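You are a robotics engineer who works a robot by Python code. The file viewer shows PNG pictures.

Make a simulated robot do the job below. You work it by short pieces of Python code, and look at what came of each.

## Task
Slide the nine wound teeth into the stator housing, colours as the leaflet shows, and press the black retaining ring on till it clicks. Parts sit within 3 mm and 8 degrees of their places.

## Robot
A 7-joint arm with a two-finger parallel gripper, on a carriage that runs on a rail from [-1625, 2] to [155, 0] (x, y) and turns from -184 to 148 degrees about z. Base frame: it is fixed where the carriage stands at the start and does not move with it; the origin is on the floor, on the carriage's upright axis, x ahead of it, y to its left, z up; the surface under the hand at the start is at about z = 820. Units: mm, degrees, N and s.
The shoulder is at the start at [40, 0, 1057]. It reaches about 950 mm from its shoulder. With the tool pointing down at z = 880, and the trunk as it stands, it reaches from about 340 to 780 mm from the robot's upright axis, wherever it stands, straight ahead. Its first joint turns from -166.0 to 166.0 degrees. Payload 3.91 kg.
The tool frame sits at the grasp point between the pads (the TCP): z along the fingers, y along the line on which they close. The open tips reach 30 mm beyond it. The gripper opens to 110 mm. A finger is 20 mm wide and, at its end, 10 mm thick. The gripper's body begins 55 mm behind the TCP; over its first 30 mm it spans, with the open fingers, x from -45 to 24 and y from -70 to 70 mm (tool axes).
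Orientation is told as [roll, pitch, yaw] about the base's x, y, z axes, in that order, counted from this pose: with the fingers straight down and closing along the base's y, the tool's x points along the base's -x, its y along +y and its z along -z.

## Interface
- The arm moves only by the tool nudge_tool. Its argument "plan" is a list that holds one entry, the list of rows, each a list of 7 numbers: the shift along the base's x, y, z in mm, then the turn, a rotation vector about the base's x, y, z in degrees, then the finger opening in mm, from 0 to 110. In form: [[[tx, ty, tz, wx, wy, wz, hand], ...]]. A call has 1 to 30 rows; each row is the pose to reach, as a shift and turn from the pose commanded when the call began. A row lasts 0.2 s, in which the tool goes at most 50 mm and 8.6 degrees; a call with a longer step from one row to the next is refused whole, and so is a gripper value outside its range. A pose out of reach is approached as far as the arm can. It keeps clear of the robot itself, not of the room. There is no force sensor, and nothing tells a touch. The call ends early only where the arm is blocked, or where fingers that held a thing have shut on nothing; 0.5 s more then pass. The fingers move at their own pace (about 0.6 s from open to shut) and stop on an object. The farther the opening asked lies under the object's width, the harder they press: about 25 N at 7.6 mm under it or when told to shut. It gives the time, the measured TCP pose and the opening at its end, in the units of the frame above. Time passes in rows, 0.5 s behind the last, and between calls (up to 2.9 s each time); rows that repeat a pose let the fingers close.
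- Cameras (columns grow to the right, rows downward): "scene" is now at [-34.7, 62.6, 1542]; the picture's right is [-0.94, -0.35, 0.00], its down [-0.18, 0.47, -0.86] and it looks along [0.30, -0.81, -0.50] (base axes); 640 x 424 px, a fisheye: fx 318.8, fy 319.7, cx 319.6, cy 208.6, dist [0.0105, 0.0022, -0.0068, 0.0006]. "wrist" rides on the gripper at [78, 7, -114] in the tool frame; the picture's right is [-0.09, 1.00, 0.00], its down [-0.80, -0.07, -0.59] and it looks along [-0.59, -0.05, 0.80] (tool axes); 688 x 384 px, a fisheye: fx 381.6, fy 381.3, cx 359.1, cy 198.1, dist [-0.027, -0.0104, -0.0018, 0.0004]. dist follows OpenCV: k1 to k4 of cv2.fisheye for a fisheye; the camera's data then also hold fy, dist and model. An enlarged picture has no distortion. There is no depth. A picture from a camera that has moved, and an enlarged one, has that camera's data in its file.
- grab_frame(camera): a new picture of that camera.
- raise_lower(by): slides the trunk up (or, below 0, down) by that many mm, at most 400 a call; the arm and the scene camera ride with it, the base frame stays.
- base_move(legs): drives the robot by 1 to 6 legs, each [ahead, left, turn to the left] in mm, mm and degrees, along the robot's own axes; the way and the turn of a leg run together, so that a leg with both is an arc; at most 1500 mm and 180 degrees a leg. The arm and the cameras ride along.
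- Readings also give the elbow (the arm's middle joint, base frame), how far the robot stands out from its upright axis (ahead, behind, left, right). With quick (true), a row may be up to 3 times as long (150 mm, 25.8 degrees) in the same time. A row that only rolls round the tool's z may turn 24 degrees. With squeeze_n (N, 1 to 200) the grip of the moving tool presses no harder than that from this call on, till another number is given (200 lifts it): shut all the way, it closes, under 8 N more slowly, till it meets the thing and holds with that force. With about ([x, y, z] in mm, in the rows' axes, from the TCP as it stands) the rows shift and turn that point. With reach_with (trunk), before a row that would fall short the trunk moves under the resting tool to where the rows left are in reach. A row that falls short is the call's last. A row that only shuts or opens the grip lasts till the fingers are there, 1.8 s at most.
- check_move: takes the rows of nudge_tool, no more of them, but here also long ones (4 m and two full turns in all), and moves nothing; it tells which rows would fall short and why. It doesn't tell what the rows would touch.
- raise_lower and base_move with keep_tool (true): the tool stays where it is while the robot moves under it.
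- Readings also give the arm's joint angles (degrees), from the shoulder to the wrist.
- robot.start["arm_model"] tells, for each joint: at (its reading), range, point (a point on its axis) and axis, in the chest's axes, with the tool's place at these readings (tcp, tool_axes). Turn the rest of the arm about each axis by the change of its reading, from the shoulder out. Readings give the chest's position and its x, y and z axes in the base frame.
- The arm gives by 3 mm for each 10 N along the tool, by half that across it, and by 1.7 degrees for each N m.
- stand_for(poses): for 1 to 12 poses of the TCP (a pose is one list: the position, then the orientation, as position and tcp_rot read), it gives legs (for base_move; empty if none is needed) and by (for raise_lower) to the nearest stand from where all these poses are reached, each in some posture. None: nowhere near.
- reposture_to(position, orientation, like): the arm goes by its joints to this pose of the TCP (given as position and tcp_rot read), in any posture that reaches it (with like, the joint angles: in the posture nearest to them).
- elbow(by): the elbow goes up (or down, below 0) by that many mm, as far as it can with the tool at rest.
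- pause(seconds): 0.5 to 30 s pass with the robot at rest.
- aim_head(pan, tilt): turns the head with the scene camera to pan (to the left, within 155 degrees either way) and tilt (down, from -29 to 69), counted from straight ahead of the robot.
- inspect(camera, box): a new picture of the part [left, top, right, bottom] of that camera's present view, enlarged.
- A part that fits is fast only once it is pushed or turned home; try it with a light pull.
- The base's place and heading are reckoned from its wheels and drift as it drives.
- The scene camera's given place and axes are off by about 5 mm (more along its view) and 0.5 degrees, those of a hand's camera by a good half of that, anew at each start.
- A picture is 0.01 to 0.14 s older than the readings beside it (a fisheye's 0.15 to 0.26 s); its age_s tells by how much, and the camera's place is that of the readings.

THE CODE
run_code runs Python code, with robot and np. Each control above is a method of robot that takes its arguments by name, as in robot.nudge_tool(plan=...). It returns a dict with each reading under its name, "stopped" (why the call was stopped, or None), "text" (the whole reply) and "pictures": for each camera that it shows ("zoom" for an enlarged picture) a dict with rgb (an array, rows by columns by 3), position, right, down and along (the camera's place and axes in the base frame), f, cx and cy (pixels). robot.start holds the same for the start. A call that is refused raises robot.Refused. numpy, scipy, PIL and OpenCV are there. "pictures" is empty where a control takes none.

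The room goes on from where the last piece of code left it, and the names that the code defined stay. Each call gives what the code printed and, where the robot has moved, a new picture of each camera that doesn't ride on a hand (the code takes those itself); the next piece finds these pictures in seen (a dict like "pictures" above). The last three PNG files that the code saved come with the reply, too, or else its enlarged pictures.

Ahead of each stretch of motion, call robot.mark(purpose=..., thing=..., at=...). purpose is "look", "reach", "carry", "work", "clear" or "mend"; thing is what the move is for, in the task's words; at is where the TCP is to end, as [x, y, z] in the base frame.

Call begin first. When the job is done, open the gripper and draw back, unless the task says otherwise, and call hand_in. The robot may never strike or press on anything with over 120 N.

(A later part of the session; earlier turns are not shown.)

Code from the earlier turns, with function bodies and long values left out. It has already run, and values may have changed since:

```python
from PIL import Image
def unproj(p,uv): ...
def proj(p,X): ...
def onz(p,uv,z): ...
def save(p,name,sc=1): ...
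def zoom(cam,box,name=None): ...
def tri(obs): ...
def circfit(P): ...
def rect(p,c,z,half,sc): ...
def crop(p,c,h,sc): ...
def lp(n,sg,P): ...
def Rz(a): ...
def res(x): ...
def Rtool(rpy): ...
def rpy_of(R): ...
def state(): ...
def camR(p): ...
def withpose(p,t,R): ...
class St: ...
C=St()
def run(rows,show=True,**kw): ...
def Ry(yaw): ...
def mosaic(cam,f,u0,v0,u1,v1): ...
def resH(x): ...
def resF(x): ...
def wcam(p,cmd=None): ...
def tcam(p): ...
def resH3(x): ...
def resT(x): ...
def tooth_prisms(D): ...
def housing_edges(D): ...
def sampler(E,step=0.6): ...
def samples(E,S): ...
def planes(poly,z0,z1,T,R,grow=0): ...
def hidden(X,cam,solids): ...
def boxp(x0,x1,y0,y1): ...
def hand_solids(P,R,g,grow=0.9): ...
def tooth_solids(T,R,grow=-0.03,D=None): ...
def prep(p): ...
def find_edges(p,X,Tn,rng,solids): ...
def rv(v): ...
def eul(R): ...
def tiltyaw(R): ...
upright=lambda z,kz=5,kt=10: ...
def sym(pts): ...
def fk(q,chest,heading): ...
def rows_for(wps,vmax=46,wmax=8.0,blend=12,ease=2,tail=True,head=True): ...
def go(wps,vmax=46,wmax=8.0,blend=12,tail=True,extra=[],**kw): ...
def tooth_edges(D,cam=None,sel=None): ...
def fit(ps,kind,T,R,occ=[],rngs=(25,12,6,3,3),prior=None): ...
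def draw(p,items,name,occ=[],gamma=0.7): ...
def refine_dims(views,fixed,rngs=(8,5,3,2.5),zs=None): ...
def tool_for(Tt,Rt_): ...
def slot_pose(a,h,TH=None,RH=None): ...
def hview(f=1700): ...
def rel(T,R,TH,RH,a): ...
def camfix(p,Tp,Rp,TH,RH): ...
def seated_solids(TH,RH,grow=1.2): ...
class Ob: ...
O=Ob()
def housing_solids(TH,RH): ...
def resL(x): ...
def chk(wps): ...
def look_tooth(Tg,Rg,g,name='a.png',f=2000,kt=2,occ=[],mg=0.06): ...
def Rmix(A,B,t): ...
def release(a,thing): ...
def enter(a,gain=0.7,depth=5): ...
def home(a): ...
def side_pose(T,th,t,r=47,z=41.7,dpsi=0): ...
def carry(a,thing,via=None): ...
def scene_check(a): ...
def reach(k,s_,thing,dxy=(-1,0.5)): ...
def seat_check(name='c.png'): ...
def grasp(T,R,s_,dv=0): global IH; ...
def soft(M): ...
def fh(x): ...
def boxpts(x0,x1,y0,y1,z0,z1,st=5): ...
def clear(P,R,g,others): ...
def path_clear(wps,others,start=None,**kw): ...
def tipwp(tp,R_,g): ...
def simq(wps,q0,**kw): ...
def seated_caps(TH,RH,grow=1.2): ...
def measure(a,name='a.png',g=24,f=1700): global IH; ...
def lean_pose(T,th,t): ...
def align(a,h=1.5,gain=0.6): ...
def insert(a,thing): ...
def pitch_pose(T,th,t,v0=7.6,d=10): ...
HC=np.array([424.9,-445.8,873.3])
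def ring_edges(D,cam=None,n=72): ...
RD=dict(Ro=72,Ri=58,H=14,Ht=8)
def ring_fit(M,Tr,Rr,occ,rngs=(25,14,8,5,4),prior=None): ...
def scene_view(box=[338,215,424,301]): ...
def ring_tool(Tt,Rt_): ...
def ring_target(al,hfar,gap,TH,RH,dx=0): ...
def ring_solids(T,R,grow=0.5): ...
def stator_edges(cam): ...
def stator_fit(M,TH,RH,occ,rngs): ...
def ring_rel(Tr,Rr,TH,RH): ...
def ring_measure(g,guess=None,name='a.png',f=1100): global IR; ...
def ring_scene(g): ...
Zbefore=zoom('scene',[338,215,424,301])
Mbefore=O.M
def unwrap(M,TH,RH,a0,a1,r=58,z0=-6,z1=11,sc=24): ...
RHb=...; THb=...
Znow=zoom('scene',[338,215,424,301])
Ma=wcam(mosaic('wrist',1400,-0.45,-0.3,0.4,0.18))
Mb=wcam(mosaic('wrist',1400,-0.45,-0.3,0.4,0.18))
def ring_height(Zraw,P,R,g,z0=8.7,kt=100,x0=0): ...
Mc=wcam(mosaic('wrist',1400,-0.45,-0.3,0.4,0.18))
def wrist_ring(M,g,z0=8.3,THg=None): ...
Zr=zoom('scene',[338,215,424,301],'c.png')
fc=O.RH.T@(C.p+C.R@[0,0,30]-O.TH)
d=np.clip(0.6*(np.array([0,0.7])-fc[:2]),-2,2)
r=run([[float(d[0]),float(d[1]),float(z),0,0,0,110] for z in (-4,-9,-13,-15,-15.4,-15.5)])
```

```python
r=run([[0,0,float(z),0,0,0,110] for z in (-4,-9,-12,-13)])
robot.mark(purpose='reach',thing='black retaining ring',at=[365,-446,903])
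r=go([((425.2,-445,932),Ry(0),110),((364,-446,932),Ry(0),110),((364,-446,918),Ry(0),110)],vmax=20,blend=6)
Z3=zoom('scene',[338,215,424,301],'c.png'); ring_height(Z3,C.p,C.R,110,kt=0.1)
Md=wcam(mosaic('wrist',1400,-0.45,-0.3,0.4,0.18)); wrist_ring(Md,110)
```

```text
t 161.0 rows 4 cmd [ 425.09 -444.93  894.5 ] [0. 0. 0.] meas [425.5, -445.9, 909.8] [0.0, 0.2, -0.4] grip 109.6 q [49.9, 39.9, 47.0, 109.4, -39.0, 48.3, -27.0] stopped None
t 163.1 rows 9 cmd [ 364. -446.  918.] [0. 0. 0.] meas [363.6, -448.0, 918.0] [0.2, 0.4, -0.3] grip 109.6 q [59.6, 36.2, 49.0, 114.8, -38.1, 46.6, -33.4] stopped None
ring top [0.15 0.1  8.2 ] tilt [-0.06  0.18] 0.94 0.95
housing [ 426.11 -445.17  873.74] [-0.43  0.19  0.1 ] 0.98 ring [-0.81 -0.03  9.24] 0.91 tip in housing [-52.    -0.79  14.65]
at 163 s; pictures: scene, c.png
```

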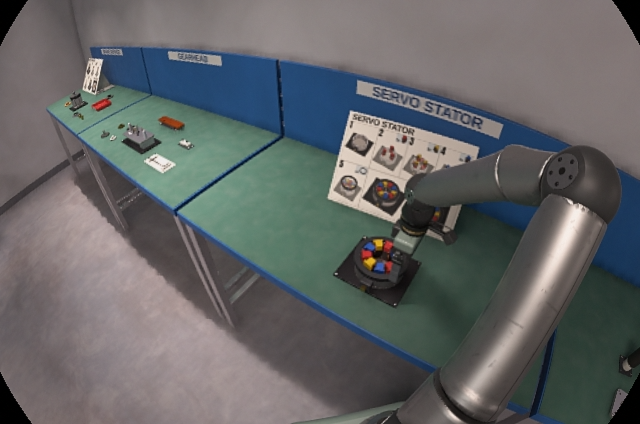

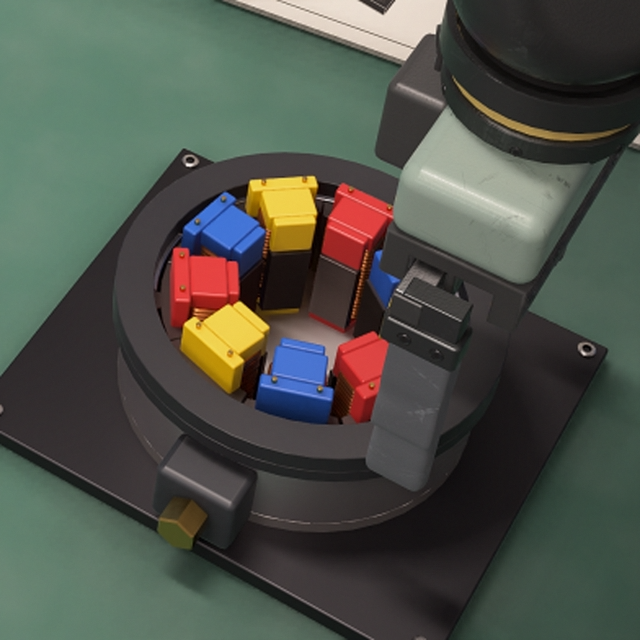

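```python
r=go([(C.p+[1.8,0.6,-6],C.R,110),(C.p+[1.8,0.6,-15],C.R,110)],vmax=10,blend=3,extra=[0],squeeze_n=2)
Me=wcam(mosaic('wrist',1400,-0.45,-0.3,0.4,0.18)); wrist_ring(Me,r['grip_width'])
robot.mark(purpose='work',thing='black retaining ring',at=[float(C.p[0]),float(C.p[1]),float(C.p[2]+2)])
r=run([[0,0,1.2,0,0,0,0],[0,0,1.9,0,0,0,0],[0,0,2.0,0,0,0,0]])
Z4=zoom('scene',[338,215,424,301],'c.png'); ring_height(Z4,C.p,C.R,r['grip_width'],kt=0.1)
Mf=wcam(mosaic('wrist',1400,-0.45,-0.3,0.4,0.18)); wrist_ring(Mf,r['grip_width']); Image.fromarray(np.vstack([Me['rgb'],Mf['rgb']])).save('a.png')
```

```text
t 164.4 rows 5 cmd [ 365.8 -445.4  903. ] [0. 0. 0.] meas [365.5, -446.4, 903.7] [0.1, 0.3, -0.3] grip 106.0 q [57.9, 37.6, 47.2, 115.1, -39.7, 44.9, -31.8] stopped None
housing [ 425.67 -445.34  874.77] [-0.32  0.07  0.21] 0.96 ring [-0.42 -0.05  8.67] 0.84 tip in housing [-49.88   0.12  -1.49]
t 165.3 rows 3 cmd [ 365.8 -445.4  905. ] [0. 0. 0.] meas [364.9, -447.2, 903.1] [0.2, 0.5, -0.3] grip 102.8 q [58.0, 37.5, 47.2, 115.1, -39.6, 45.3, -32.0] stopped None
ring top [0.16 0.1  8.19] tilt [-0.1   0.16] 0.95 0.96
housing [ 424.97 -446.98  874.62] [ 0.28 -0.13 -1.64] 0.4 ring [2.05 1.54 9.07] 0.8 tip in housing [-49.2    0.17   0.14]
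at 165 s; pictures: scene, c.png, a.png
```

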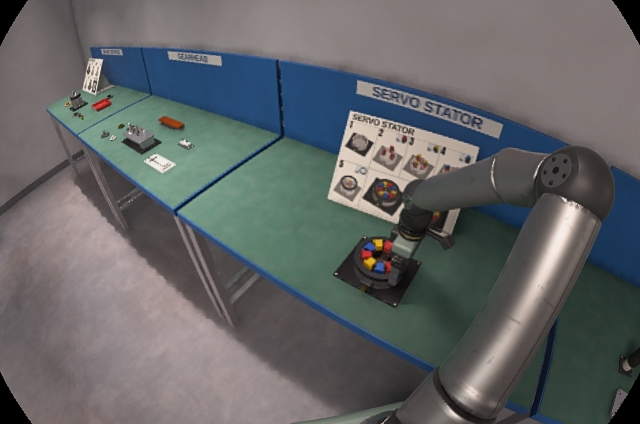

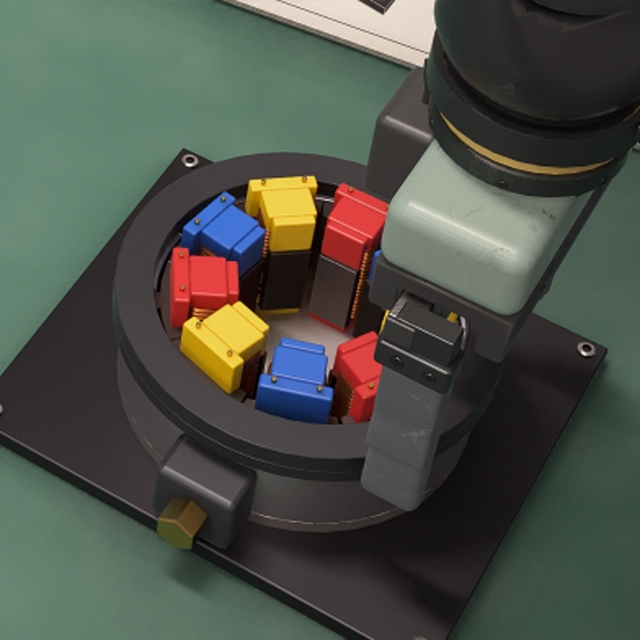

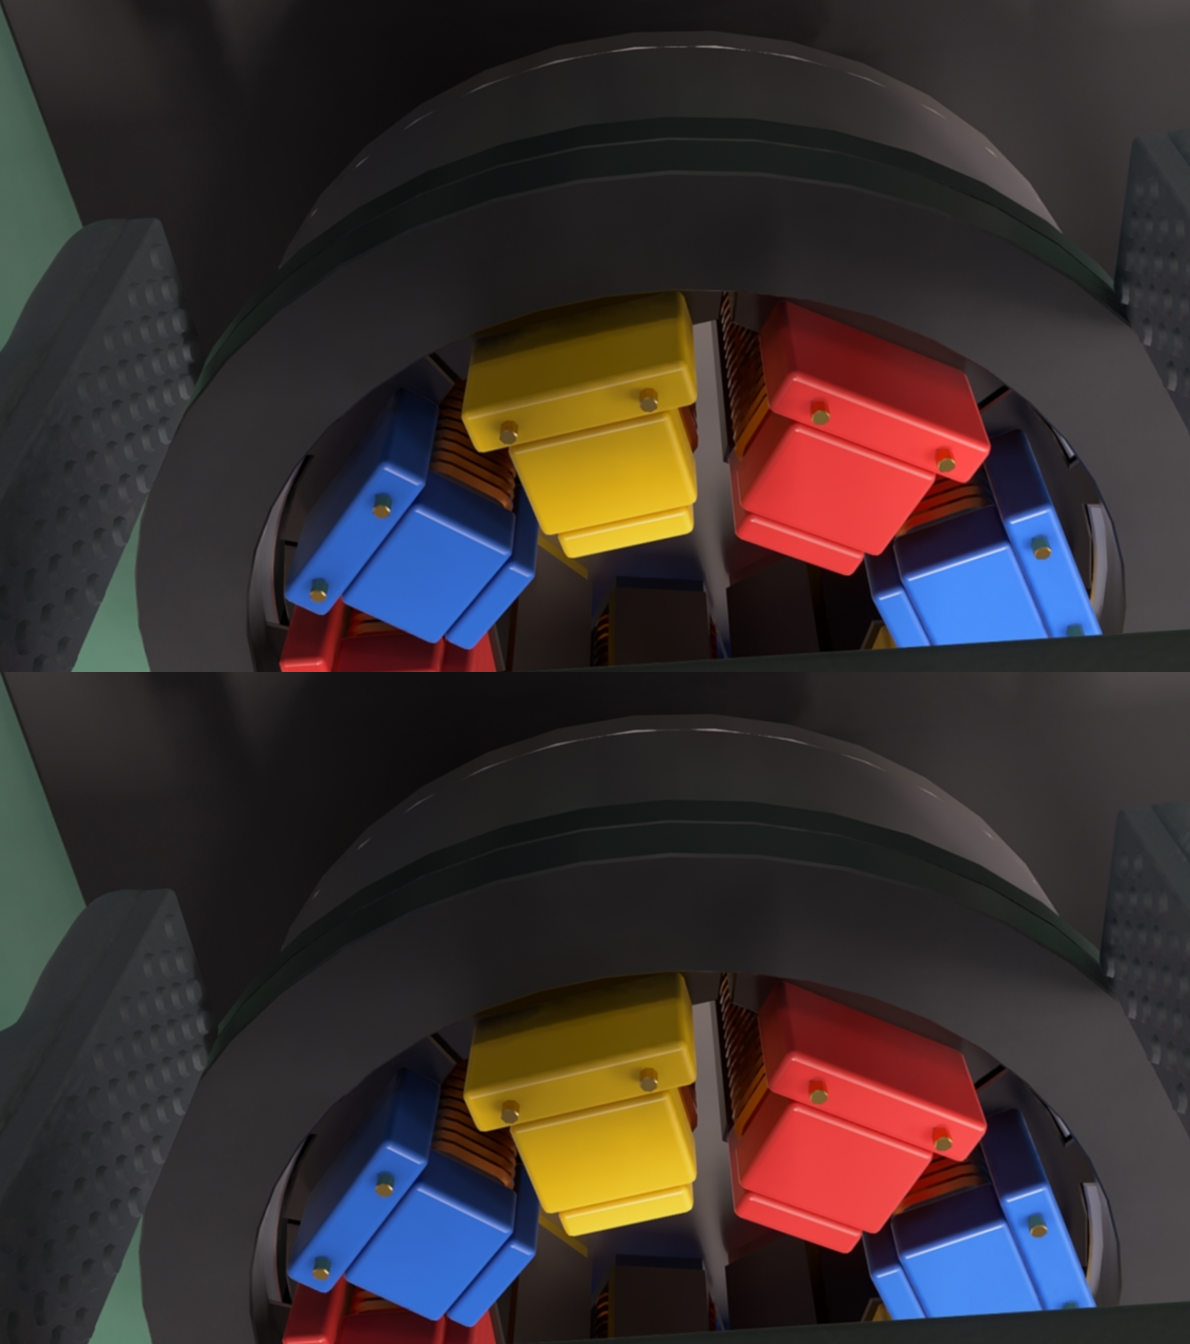

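```python
robot.mark(purpose='clear',thing='black retaining ring',at=[345,-440,1010])
r=run([[0,0,0,0,0,0,110]])
if r['grip_width']>107:
    r=go([(C.p+[-4,0,20],C.R,110),((345,-440,1010),C.R,110)],vmax=30,blend=8)
Z5=zoom('scene',[338,215,424,301]); save(Z5,'c.png',1.6); ring_height(Z5,C.p,C.R,110,kt=0.1)
O.TH,O.RH=HC.copy(),np.eye(3)
ring_measure(110,guess=(HC+[0,0,8.3],np.eye(3)),f=2200,name=None); save(O.M,'a.png')
Z6=zoom('scene',[230,90,490,350],'b.png')
```

```text
t 165.9 rows 1 cmd [ 365.8 -445.4  905. ] [0. 0. 0.] meas [365.2, -447.4, 905.3] [0.0, -0.2, -0.3] grip 109.7 q [58.4, 37.4, 47.6, 115.2, -39.3, 44.7, -32.3] stopped None
t 167.6 rows 7 cmd [ 345. -440. 1010.] [0. 0. 0.] meas [345.5, -440.2, 1009.6] [0.0, -0.3, -0.3] grip 109.7 q [70.6, 26.4, 59.1, 113.2, -27.3, 55.7, -43.3] stopped None
ring top [0.09 0.1  8.06] tilt [-0.26  0.16] 0.95 0.95
housing [ 425.17 -446.62  874.06] [ 0.2  -0.06  0.11] {'n': 1840, 'vis': 1842, 'inl': 0.92, 'med': 0.61} ring {'n': 944, 'vis': 947, 'inl': 0.85, 'med': 0.43}
skirt centre [-0.79  0.01 -4.52] tilt [0.04 0.04] far [ -0.96 -68.39  -4.47] near [-0.62 68.41 -4.57]
at 168 s; pictures: scene, c.png, a.png, b.png
```

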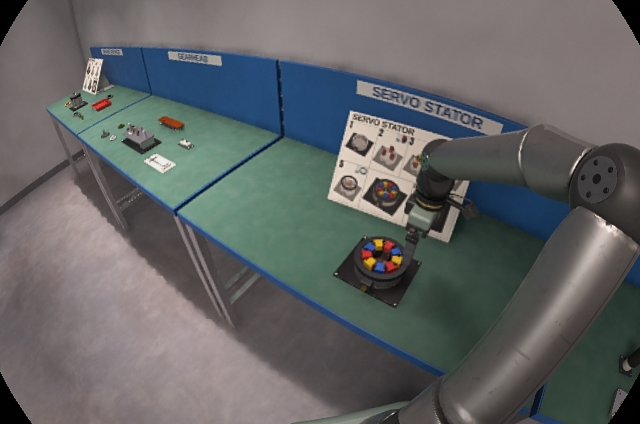

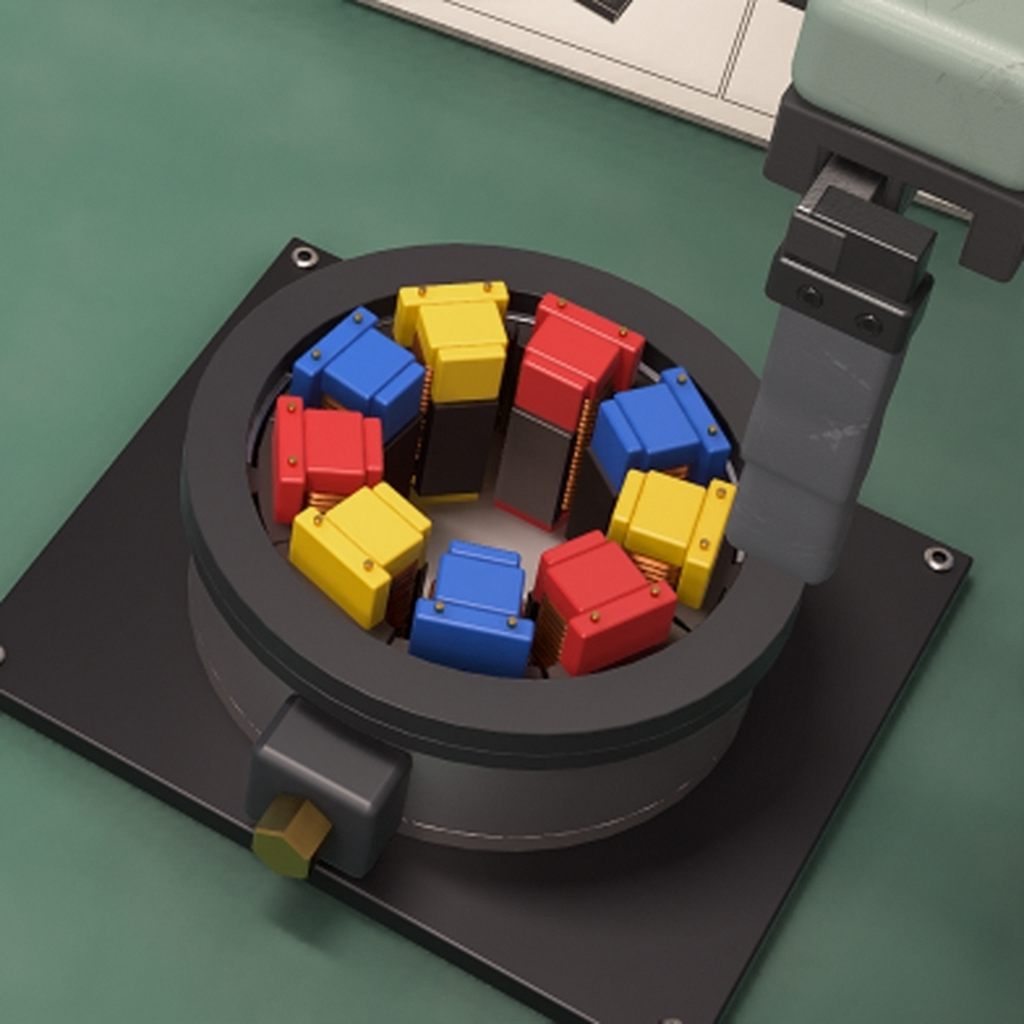

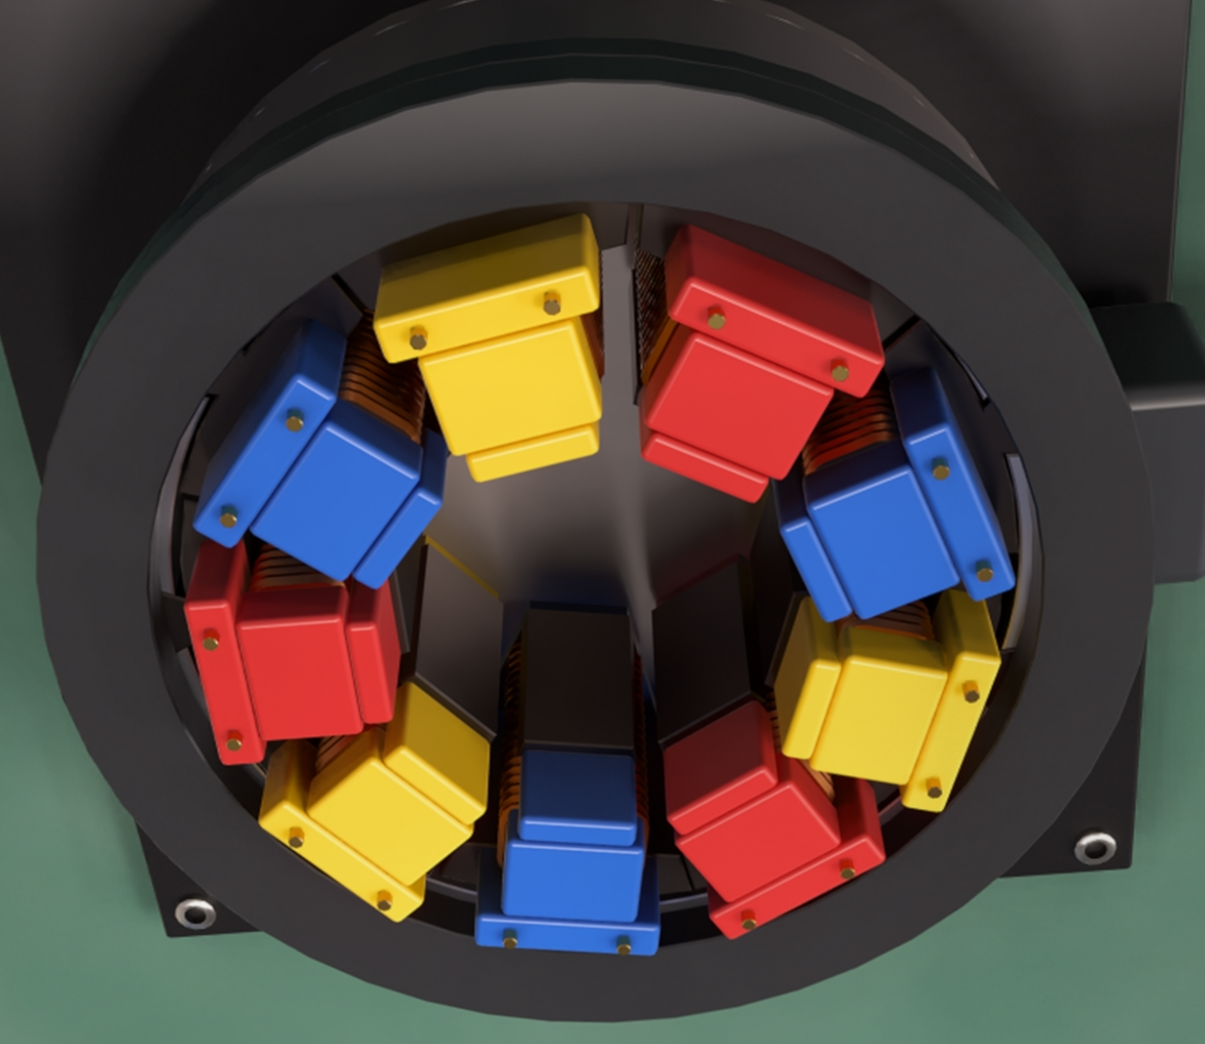

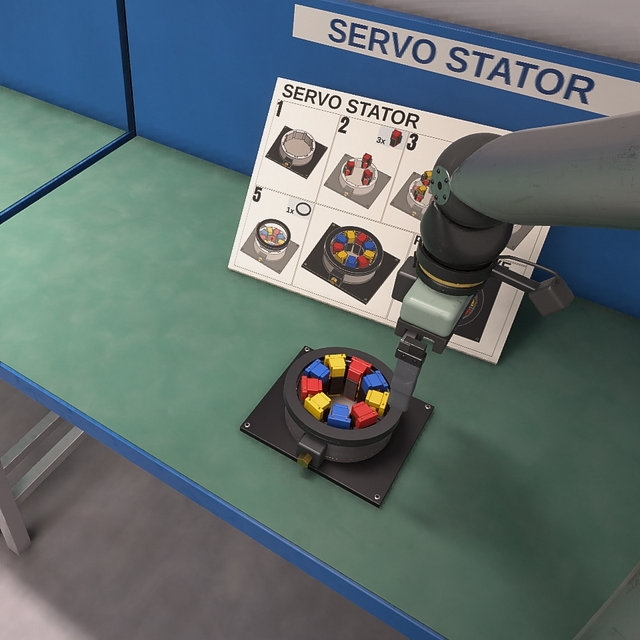

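```python
_=ring_scene(110)
Image.fromarray(np.vstack([unwrap(Mbefore,THb,RHb,-40,20),unwrap(O.M,O.TH,O.RH,-40,20)])).save('a.png')
```

```text
two cams skirt centre [ 0.03 -0.01 -5.77] tilt [-0.44  0.14] far [ -0.09 -68.41  -5.61] near [ 0.14 68.39 -5.93] {'n': 1715, 'vis': 1757, 'inl': 0.95, 'med': 0.29} {'n': 1861, 'vis': 1917, 'inl': 0.89, 'med': 0.67}
at 168 s; pictures: c.png, a.png
```

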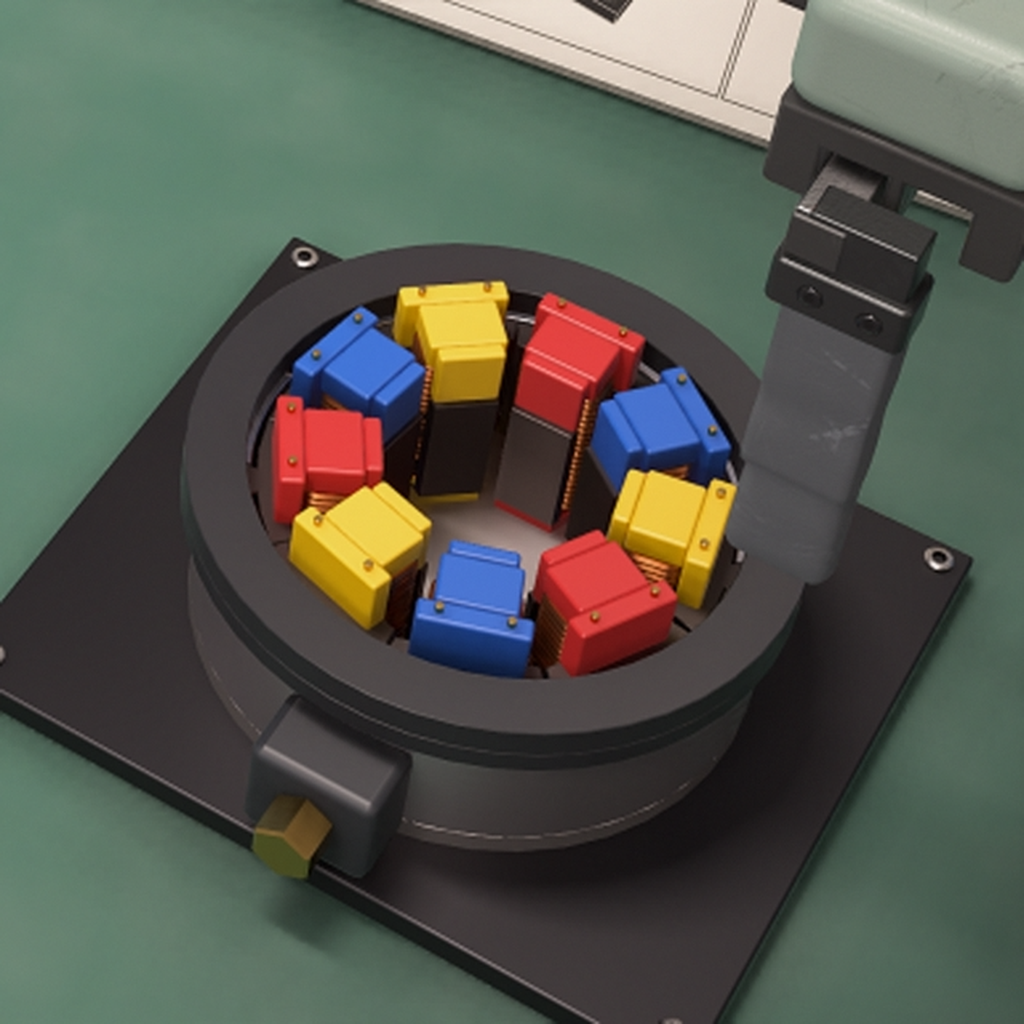

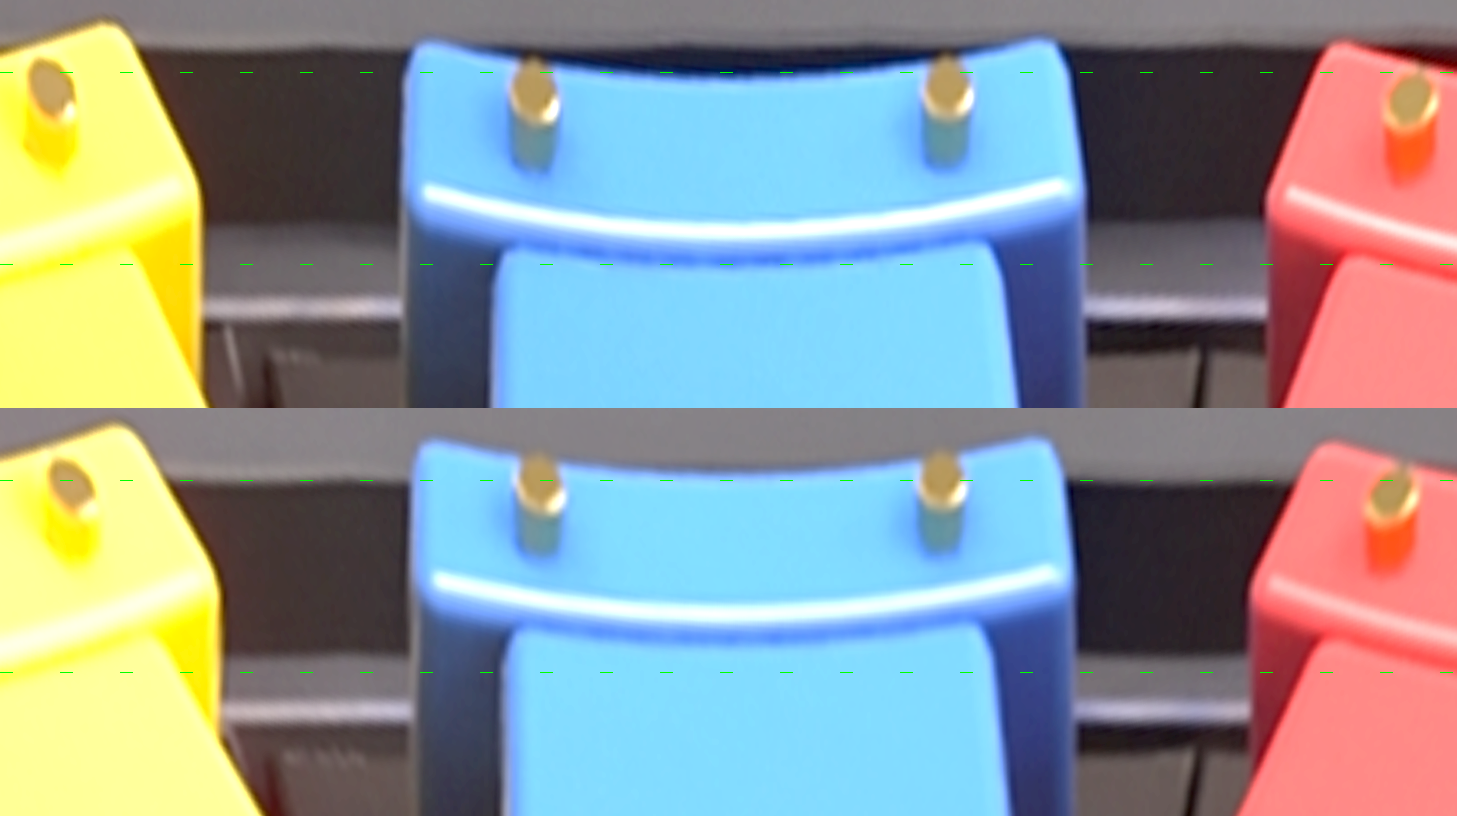

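Request:
hand_in()

```text
Handed in.
```

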